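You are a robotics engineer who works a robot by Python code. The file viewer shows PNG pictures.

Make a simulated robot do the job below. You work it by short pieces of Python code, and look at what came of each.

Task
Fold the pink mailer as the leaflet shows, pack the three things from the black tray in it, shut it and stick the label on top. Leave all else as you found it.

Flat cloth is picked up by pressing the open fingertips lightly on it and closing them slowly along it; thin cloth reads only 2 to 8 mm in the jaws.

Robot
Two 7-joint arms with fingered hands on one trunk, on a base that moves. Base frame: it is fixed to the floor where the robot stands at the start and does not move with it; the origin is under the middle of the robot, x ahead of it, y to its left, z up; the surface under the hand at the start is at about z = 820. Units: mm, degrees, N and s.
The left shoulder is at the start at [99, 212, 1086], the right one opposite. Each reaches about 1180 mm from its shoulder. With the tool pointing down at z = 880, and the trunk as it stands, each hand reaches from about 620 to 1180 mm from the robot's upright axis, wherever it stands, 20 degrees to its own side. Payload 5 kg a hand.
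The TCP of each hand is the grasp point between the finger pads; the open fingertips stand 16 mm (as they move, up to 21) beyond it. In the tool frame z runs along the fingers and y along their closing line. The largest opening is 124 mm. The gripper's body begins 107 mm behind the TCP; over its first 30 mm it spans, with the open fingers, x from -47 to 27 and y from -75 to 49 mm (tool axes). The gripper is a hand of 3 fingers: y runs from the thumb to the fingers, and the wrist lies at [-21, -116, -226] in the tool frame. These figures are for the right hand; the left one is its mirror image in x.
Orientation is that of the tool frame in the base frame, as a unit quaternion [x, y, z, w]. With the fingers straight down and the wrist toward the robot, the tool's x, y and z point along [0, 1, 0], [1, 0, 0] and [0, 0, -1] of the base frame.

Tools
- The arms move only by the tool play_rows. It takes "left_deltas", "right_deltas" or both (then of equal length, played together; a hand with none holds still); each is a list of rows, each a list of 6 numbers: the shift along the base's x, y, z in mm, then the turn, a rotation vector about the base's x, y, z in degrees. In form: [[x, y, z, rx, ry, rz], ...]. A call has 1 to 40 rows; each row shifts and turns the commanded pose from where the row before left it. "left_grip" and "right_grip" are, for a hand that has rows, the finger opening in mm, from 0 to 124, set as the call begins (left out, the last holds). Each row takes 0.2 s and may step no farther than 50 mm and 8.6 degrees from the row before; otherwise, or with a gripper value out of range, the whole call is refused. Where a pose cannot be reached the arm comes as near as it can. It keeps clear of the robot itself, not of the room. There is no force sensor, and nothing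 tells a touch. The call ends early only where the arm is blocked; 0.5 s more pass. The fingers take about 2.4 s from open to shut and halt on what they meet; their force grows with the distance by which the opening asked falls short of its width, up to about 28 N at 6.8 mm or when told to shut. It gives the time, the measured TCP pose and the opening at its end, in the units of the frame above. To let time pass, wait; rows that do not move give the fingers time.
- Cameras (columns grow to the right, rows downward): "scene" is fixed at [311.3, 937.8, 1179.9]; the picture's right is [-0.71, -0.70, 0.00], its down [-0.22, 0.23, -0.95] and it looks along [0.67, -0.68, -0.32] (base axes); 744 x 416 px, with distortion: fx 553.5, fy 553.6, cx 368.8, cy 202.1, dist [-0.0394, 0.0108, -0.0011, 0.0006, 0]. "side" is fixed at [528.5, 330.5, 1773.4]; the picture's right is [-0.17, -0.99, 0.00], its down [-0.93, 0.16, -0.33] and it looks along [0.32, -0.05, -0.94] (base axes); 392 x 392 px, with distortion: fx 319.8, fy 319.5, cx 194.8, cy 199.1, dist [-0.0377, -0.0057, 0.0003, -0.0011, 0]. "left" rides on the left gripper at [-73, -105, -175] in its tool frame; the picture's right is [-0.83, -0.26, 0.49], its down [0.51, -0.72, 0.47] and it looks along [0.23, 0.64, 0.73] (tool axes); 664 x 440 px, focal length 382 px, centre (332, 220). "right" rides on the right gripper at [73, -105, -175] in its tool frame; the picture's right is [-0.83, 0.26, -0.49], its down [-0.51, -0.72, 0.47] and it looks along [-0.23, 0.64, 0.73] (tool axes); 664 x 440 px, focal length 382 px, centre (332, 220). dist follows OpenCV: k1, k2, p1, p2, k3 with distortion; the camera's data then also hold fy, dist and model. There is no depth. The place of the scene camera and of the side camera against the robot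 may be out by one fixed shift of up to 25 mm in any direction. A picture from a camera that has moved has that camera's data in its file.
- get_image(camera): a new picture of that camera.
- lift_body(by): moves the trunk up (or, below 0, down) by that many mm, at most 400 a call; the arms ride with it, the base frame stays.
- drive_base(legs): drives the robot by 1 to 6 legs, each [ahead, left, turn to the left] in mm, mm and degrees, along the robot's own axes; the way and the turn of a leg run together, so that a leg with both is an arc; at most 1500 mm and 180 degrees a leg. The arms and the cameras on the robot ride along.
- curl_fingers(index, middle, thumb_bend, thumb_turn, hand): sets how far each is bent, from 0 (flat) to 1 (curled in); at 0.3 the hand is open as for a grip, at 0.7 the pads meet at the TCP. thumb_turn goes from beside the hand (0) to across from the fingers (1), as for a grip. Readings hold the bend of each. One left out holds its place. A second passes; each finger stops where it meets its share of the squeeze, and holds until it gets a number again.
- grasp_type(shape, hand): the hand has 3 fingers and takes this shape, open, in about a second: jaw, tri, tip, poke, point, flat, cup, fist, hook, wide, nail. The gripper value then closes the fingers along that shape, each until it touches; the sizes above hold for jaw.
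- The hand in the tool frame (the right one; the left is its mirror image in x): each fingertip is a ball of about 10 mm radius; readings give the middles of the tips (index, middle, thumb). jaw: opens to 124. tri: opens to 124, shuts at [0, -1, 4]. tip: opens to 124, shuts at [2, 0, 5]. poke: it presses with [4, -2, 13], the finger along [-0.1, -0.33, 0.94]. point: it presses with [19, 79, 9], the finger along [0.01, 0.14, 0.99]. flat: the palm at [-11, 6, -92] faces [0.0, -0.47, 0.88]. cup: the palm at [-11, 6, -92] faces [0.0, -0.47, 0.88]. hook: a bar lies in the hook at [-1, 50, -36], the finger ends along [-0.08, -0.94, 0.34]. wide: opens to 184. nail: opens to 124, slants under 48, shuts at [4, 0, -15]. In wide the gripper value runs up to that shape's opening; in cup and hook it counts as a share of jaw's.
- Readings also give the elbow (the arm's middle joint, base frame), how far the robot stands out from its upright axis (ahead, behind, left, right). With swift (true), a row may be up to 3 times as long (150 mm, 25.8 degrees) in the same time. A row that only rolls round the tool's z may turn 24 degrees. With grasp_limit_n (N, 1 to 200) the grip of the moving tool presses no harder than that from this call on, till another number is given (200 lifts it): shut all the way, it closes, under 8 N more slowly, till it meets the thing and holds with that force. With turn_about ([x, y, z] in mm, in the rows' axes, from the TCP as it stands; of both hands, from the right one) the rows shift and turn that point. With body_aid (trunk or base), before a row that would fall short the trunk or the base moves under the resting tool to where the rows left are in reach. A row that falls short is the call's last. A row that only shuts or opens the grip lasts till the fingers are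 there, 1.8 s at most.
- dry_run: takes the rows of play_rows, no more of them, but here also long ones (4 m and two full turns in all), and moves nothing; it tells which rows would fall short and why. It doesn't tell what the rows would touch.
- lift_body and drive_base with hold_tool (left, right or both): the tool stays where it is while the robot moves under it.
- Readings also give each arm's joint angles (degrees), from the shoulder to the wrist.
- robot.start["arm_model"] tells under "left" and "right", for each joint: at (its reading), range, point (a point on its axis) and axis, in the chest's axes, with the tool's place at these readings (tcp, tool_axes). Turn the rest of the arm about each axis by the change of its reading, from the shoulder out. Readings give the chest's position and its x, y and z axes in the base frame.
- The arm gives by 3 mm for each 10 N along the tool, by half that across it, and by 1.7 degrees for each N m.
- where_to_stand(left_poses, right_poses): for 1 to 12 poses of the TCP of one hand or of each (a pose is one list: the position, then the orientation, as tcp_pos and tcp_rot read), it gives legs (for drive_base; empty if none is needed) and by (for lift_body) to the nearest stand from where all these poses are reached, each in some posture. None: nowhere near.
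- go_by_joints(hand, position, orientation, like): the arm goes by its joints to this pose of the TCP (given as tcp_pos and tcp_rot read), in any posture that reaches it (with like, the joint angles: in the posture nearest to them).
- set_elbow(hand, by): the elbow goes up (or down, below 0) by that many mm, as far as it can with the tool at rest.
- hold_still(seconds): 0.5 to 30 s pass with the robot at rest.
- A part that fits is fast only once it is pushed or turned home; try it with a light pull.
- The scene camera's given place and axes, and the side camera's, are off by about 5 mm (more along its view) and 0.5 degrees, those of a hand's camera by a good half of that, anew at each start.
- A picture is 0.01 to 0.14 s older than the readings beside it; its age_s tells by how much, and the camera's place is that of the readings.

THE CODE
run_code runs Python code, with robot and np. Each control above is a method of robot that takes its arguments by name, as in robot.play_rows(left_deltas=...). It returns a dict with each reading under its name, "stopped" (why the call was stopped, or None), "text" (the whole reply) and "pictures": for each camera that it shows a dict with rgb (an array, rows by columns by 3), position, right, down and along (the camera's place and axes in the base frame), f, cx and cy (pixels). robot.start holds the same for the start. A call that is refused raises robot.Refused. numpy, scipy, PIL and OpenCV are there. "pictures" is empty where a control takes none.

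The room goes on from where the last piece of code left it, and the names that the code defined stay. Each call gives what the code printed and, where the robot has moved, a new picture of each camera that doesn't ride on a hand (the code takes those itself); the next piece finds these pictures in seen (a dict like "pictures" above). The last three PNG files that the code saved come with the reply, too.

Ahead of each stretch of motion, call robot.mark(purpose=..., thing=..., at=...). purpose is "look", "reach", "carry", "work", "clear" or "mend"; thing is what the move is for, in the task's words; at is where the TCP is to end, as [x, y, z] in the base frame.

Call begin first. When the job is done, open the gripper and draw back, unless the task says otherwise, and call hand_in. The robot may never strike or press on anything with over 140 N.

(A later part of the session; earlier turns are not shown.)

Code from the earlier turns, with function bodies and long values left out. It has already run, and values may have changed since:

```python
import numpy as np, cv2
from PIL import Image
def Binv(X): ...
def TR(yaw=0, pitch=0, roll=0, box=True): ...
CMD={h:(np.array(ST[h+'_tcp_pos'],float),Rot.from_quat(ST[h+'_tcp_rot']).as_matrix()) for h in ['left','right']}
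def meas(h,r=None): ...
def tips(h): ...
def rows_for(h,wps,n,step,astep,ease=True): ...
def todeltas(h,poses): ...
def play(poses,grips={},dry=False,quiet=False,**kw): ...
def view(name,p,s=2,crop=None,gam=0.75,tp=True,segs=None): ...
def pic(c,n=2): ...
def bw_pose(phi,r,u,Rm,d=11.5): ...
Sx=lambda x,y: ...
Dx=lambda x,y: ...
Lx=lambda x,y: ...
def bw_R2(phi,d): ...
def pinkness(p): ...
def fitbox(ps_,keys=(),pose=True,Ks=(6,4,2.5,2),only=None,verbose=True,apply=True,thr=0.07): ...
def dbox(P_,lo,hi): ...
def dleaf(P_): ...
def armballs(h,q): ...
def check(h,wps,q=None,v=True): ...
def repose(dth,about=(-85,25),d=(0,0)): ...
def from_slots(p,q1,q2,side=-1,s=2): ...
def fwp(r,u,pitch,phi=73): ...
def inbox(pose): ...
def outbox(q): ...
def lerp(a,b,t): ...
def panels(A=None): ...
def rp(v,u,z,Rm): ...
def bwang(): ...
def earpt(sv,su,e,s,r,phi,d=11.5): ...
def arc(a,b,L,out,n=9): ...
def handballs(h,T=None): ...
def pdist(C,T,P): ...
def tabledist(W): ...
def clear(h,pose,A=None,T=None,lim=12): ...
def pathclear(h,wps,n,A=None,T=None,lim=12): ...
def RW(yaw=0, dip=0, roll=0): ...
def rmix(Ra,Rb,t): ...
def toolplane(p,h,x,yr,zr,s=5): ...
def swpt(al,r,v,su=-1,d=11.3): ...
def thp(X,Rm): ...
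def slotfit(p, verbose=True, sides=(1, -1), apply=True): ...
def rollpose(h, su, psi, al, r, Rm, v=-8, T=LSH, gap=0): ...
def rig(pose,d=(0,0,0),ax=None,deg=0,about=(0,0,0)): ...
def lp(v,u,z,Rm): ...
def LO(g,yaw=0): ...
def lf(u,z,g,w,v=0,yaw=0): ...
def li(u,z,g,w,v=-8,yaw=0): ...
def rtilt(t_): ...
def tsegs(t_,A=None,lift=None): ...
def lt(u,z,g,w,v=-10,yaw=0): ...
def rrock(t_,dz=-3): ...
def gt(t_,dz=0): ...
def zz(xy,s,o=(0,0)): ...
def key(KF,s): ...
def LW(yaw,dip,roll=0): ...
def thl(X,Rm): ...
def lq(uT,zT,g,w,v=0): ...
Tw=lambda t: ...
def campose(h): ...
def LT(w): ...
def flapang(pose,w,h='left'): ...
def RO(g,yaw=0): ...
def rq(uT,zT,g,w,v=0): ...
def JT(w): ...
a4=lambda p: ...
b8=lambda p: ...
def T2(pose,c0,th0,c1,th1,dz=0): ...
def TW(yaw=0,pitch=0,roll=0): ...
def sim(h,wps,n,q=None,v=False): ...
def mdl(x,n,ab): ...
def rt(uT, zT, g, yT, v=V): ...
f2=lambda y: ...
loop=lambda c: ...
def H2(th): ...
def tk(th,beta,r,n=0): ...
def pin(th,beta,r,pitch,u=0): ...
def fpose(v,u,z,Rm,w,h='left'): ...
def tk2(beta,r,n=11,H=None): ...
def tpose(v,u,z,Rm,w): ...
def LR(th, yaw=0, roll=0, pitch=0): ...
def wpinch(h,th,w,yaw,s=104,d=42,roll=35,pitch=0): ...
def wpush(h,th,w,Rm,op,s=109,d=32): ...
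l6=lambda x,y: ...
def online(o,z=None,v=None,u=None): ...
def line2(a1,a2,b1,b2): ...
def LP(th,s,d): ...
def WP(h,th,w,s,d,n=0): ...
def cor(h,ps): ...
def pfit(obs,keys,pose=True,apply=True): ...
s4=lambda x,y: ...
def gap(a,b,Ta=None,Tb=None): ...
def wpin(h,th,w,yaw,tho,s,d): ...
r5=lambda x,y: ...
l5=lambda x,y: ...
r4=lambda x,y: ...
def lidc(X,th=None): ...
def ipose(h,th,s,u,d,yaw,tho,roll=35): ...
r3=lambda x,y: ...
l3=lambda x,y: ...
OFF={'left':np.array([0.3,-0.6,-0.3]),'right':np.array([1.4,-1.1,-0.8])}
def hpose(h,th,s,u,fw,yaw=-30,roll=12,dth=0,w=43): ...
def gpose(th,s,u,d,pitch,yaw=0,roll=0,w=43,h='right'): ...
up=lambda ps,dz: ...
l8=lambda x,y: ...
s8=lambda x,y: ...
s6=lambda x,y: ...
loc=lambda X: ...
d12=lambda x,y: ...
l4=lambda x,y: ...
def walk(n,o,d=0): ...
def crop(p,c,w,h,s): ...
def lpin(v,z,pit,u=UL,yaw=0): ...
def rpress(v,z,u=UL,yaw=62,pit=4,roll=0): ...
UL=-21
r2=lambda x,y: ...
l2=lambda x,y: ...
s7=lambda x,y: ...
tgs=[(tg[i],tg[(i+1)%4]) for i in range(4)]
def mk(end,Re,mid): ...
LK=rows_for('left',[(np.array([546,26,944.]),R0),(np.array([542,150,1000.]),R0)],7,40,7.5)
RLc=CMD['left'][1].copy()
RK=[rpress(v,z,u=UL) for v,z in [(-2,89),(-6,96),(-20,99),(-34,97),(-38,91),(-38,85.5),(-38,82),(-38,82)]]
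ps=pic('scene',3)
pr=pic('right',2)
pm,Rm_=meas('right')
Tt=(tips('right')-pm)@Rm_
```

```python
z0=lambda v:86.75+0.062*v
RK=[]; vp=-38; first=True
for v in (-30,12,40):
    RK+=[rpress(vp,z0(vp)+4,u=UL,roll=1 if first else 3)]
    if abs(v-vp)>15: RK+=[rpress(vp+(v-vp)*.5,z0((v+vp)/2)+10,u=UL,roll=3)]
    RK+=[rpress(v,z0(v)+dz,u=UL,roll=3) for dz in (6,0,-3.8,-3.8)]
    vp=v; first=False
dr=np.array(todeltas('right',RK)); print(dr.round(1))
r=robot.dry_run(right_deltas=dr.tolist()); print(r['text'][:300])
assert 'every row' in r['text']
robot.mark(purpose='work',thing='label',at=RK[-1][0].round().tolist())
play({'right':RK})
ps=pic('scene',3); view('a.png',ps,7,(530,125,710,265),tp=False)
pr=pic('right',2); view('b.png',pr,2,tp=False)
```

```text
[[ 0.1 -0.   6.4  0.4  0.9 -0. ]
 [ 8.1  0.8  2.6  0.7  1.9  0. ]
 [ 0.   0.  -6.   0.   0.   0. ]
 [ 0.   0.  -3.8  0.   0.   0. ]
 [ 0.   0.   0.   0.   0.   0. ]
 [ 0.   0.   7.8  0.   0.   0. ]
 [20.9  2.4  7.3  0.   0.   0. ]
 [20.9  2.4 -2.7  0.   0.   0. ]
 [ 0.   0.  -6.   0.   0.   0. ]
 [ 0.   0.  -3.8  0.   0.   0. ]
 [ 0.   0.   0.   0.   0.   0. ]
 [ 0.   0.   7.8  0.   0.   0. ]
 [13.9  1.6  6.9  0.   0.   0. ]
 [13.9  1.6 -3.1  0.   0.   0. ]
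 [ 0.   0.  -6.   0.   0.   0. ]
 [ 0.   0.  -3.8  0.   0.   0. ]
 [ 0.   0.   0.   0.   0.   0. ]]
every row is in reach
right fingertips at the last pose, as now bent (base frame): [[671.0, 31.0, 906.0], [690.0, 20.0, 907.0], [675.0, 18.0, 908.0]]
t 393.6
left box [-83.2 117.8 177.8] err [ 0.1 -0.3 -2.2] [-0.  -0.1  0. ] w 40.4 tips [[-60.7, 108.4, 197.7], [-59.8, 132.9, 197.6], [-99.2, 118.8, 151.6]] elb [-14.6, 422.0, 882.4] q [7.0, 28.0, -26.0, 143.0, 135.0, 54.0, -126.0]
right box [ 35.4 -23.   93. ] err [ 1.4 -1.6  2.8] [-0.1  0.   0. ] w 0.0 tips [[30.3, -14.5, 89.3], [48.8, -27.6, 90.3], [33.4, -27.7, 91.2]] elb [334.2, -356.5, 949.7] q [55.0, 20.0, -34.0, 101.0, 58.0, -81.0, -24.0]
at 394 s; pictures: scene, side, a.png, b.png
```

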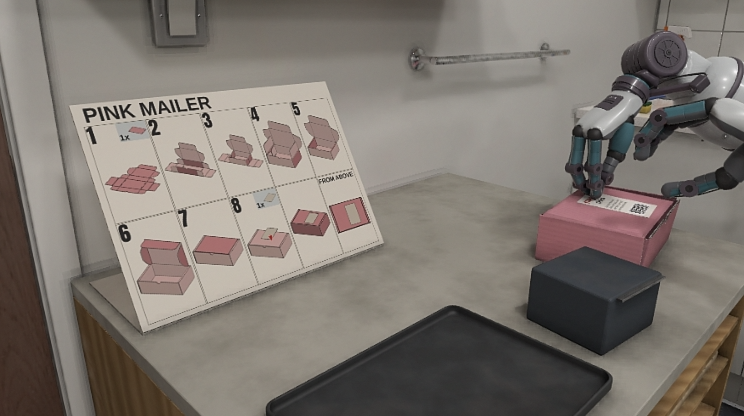

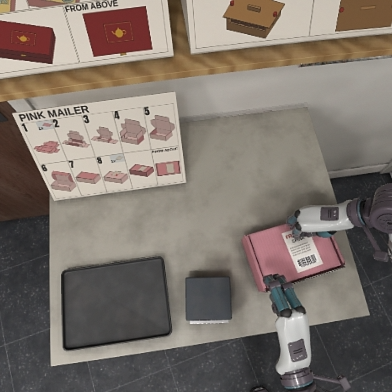

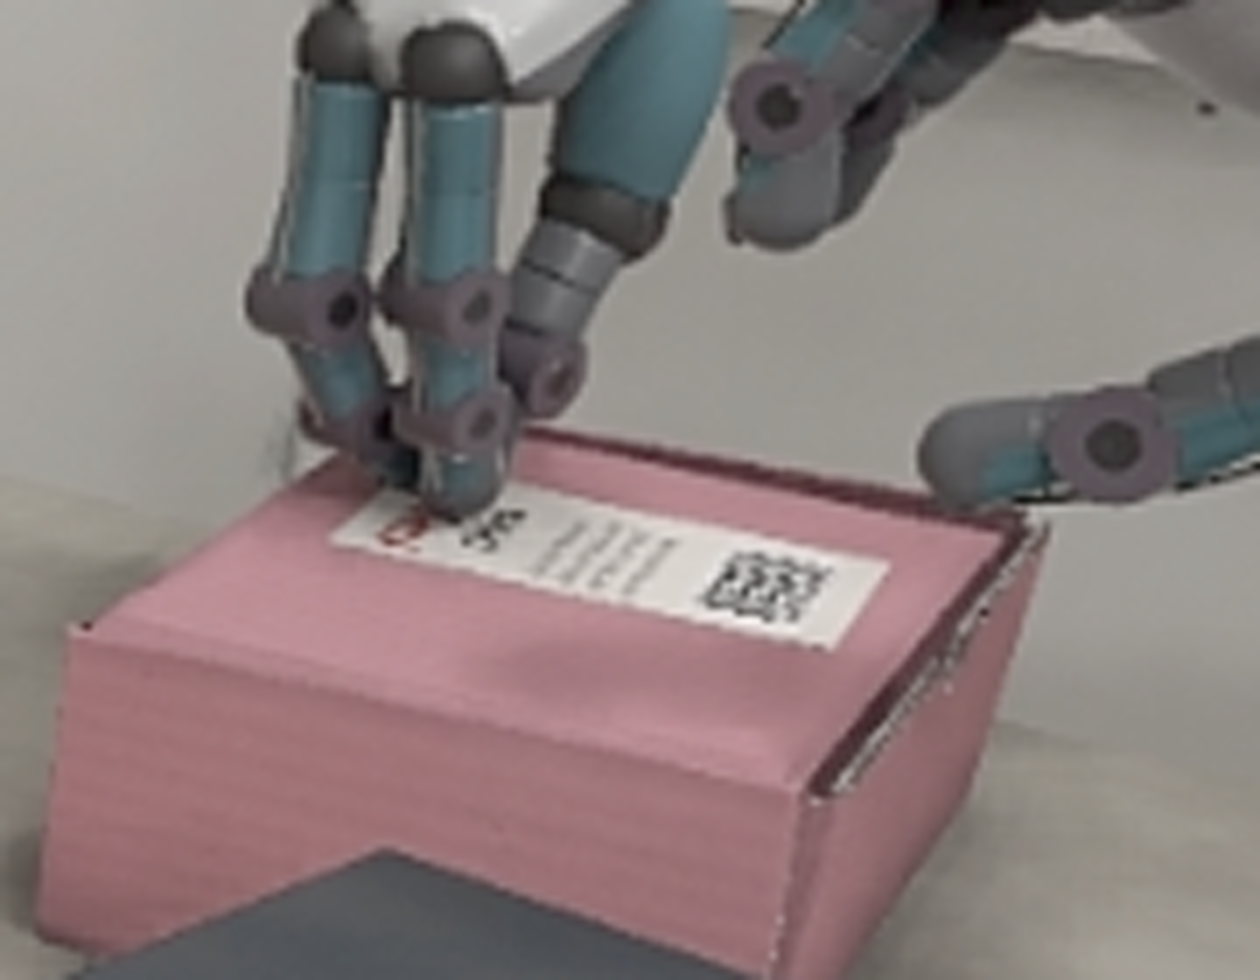

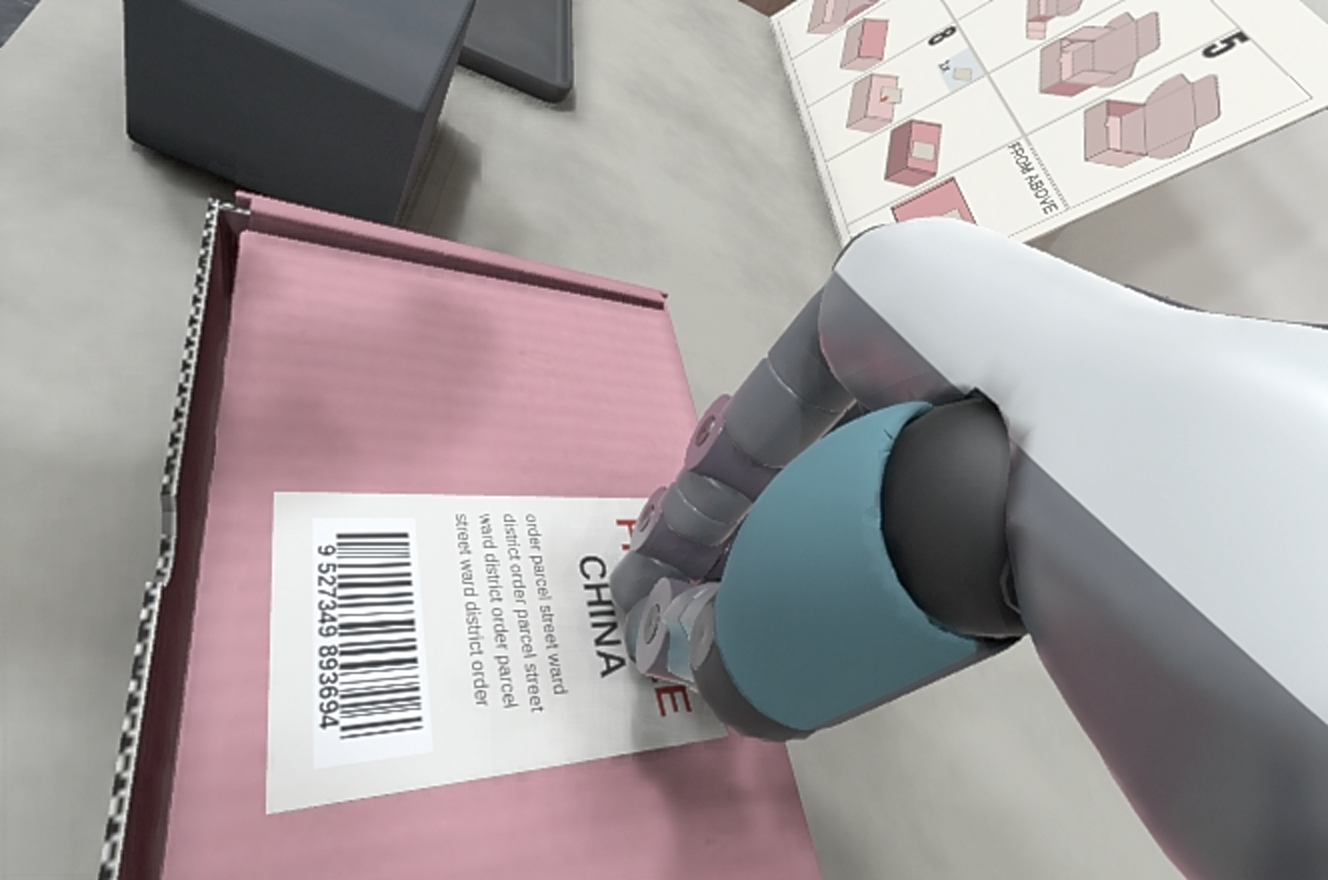

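```python
RA=[rpress(40,z0(40)+6,u=UL,roll=3),rpress(38,z0(40)+30,u=UL-4,roll=3)]
keep=dict(CMD)
CMD['right']=RA[-1]
RB=rows_for('right',[(np.array([650,-25,985.]),TR(58,4,2)),(np.array([610,-140,1030.]),TR(45,8,0))],7,40,7.5)
LB=rows_for('left',[(np.array([575,235,1030.]),RLc)],7,40,7.5)
CMD.update(keep)
r=robot.dry_run(right_deltas=todeltas('right',RA+RB),left_deltas=todeltas('left',[CMD['left']]*2+LB)); print(r['text'][:600])
print(np.round(todeltas('right',RA+RB),1))
assert 'every row' in r['text']
robot.mark(purpose='clear',thing='pink mailer',at=[610,-140,1030])
play({'right':RA},quiet=True)
pr1=pic('right',2)
play({'right':RB,'left':LB},{'right':110,'left':100})
ps=pic('scene',4); view('a.png',ps,7,(530,125,710,265),tp=False)
pr=pic('right',3); view('b.png',pr,2,tp=False)
pl=pic('left',3); view('c.png',pl,2,tp=False)
```

```text
every row is in reach
left fingertips at the last pose, as now bent (base frame): [[599.0, 228.0, 1049.0], [597.0, 252.0, 1049.0], [559.0, 234.0, 1002.0]]
right fingertips at the last pose, as now bent (base frame): [[609.0, -133.0, 1026.0], [624.0, -149.0, 1027.0], [610.0, -146.0, 1027.0]]
[[  0.    0.    9.8   0.    0.    0. ]
 [ -1.5  -4.2  24.    0.    0.    0. ]
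 [ -6.9 -13.8  12.4  -0.1  -0.3  -1.2]
 [-11.6 -23.   20.7  -0.2  -0.5  -2. ]
 [-10.7 -27.   14.9   0.3  -0.8  -2.8]
 [-10.2 -29.3  11.5   0.6  -1.   -3.3]
 [-10.2 -29.3  11.5   0.6  -1.   -3.3]
 [ -8.7 -24.9   9.7   0.5  -0.8  -2.8]
 [ -4.6 -13.2   5.2   0.3  -0.4  -1.5]]
t 396.9
left box [-40.8 197.6 207.8] err [ 0.1 -1.2 -2.2] [-0.  -0.1  0. ] w 100.6 tips [[-0.1, 188.7, 250.8], [1.0, 211.0, 251.6], [-76.2, 199.2, 158.2]] elb [8.4, 503.4, 928.9] q [8.0, 39.0, -15.0, 144.0, 149.0, 52.0, -122.0]
right box [ -48.1 -179.3  208.3] err [ 0.5 -1.6 -1.7] [ 0.3 -0.1  0.2] w 110.4 tips [[-8.6, -126.9, 212.2], [7.9, -145.6, 212.4], [-94.1, -225.2, 195.2]] elb [256.5, -480.2, 965.5] q [46.0, 35.0, -15.0, 124.0, 61.0, -86.0, -8.0]
at 397 s; pictures: scene, side, a.png, b.png, c.png
```

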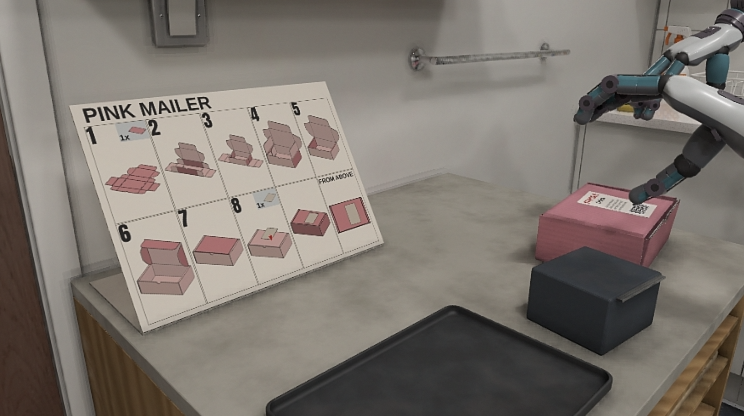

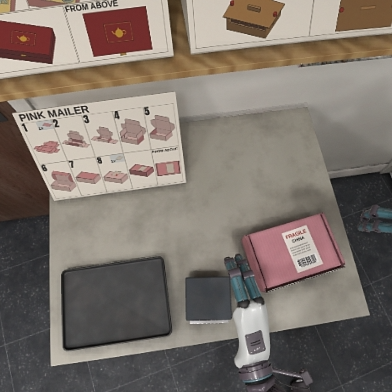

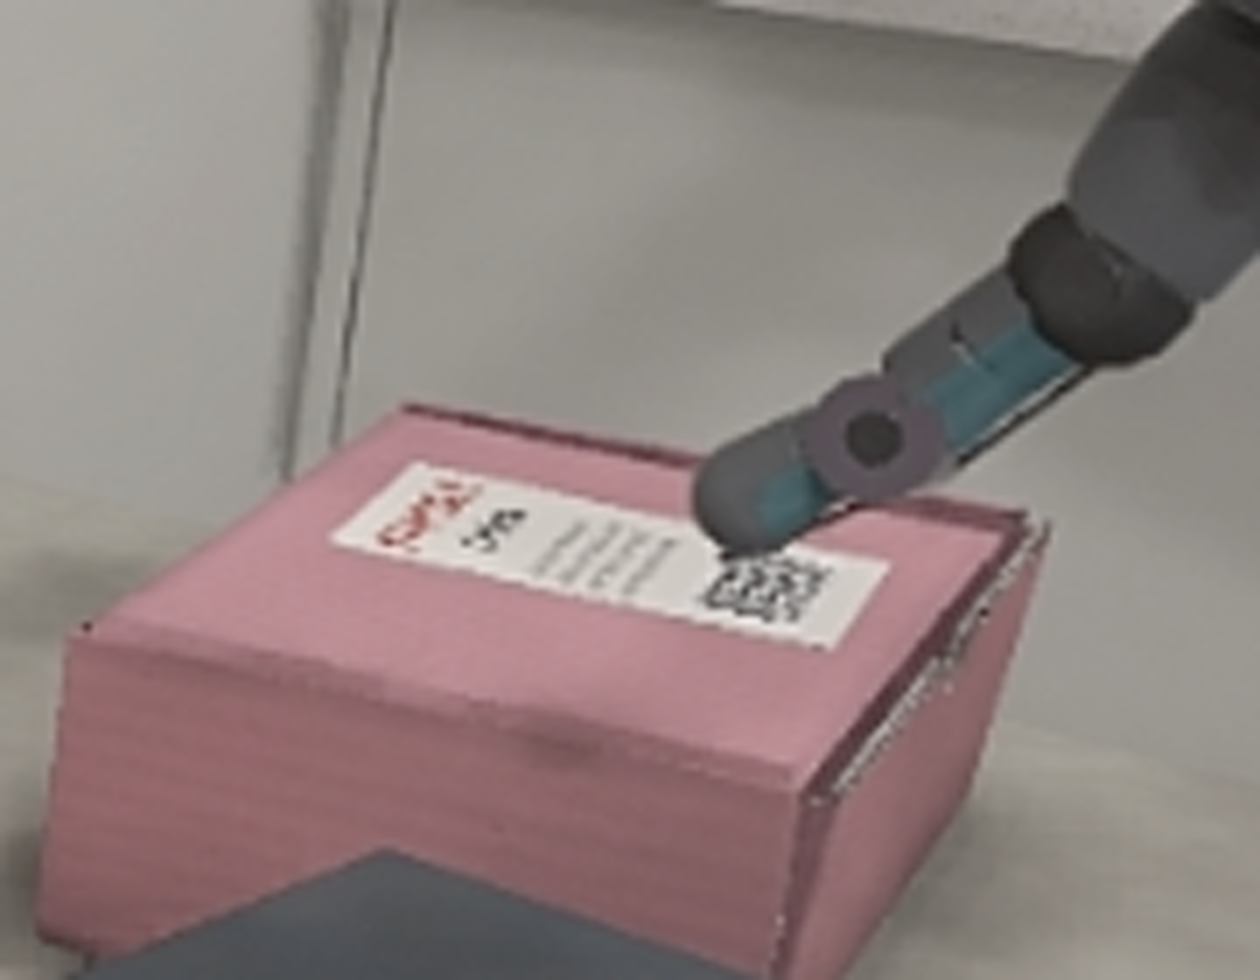

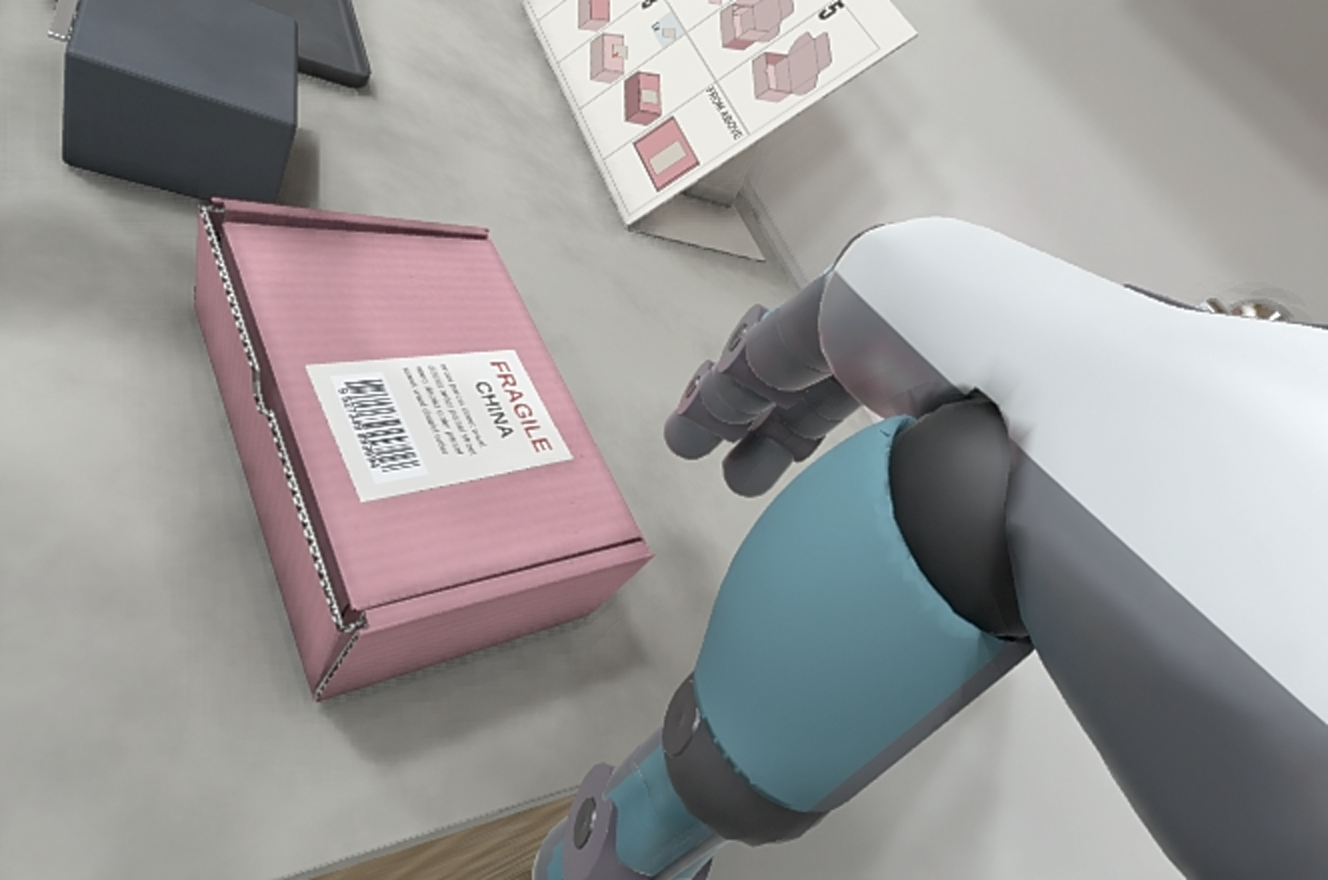

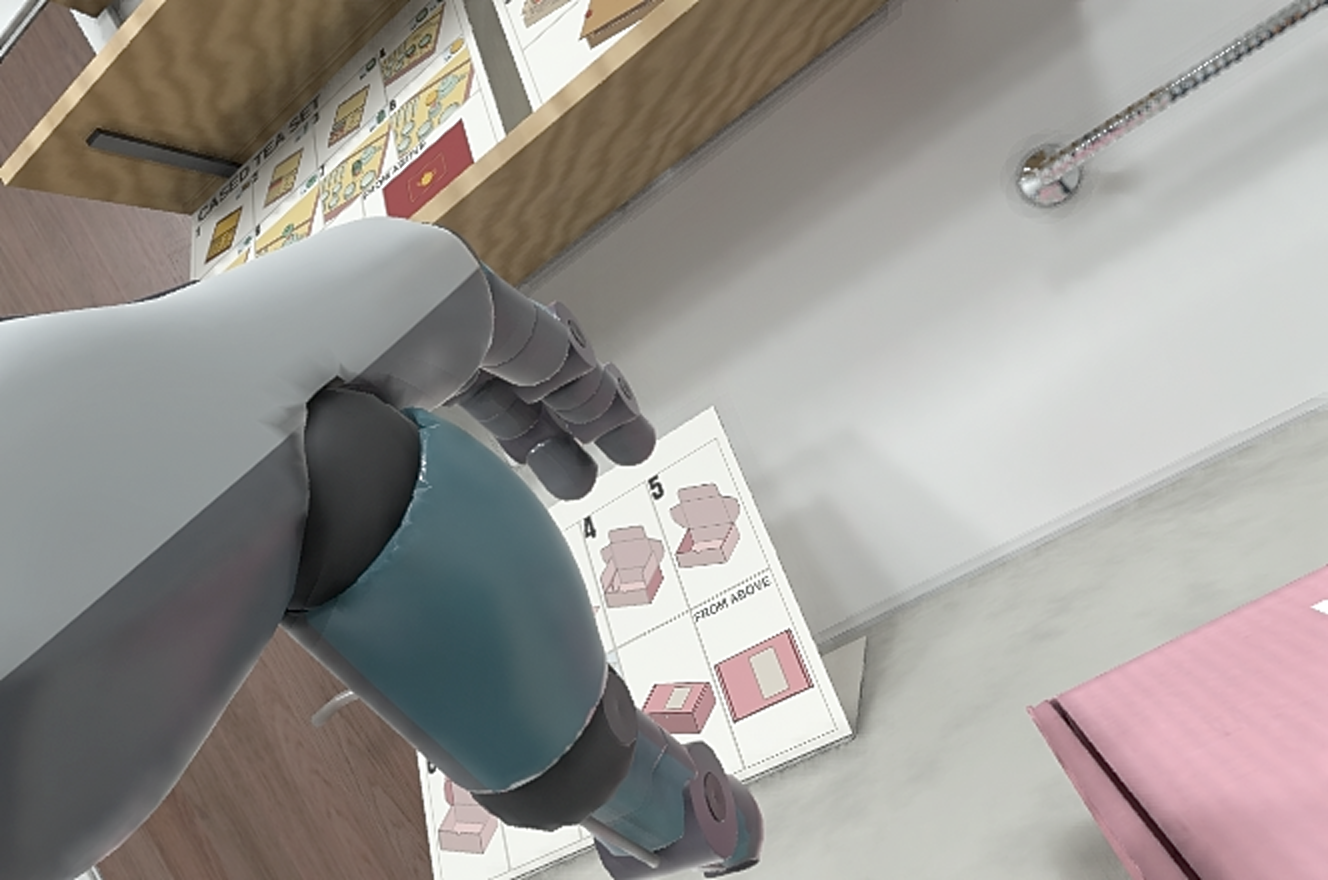

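```python
view('a.png',pr,5,(85,90,340,360),tp=False,segs=tgs)
view('b.png',pr,12,(135,280,205,360),tp=False)
sd=pic('side',3)
st=robot.start['pictures']
print(st.keys())
im=np.hstack([st['side']['rgb'],np.clip(sd['rgb'],0,255).astype(np.uint8)]); Image.fromarray(cv2.resize(im,None,fx=2,fy=2,interpolation=cv2.INTER_CUBIC)).save('c.png')
```

```text
dict_keys(['scene', 'right', 'left', 'side'])
at 397 s; pictures: a.png, b.png, c.png
```

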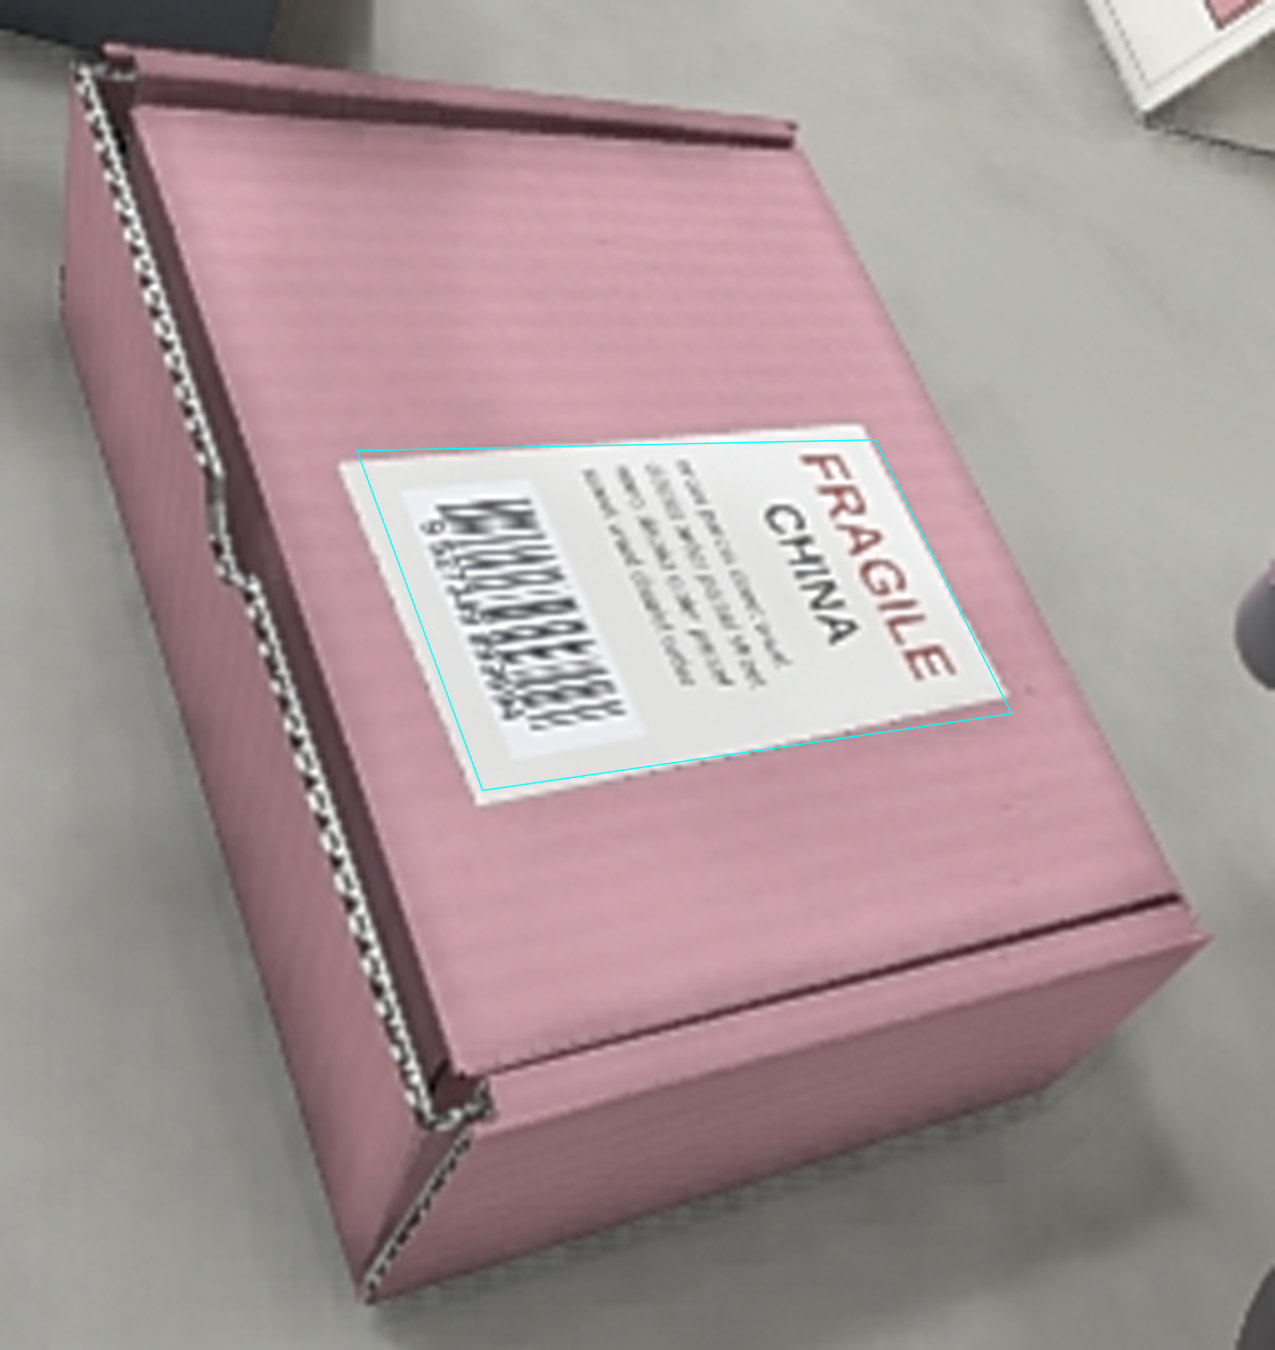

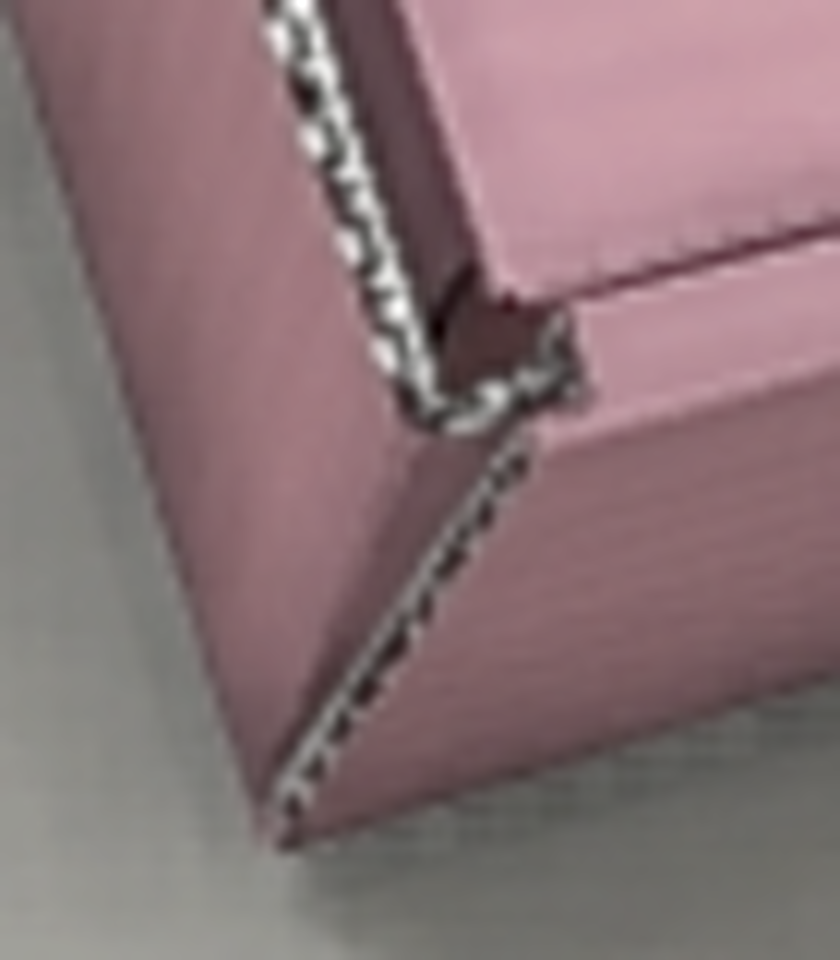

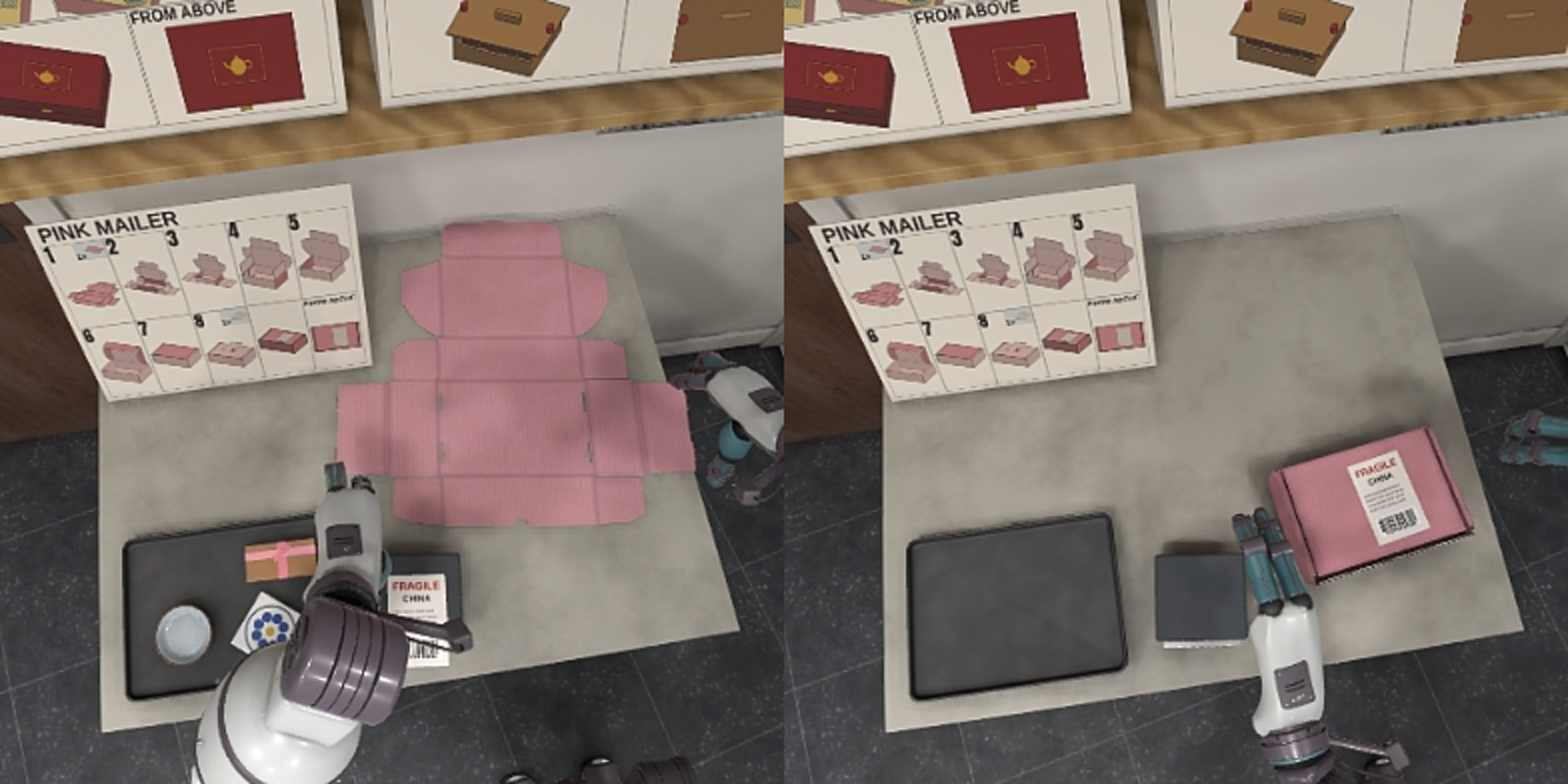

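Request:
hand_in()

```text
Handed in.
```

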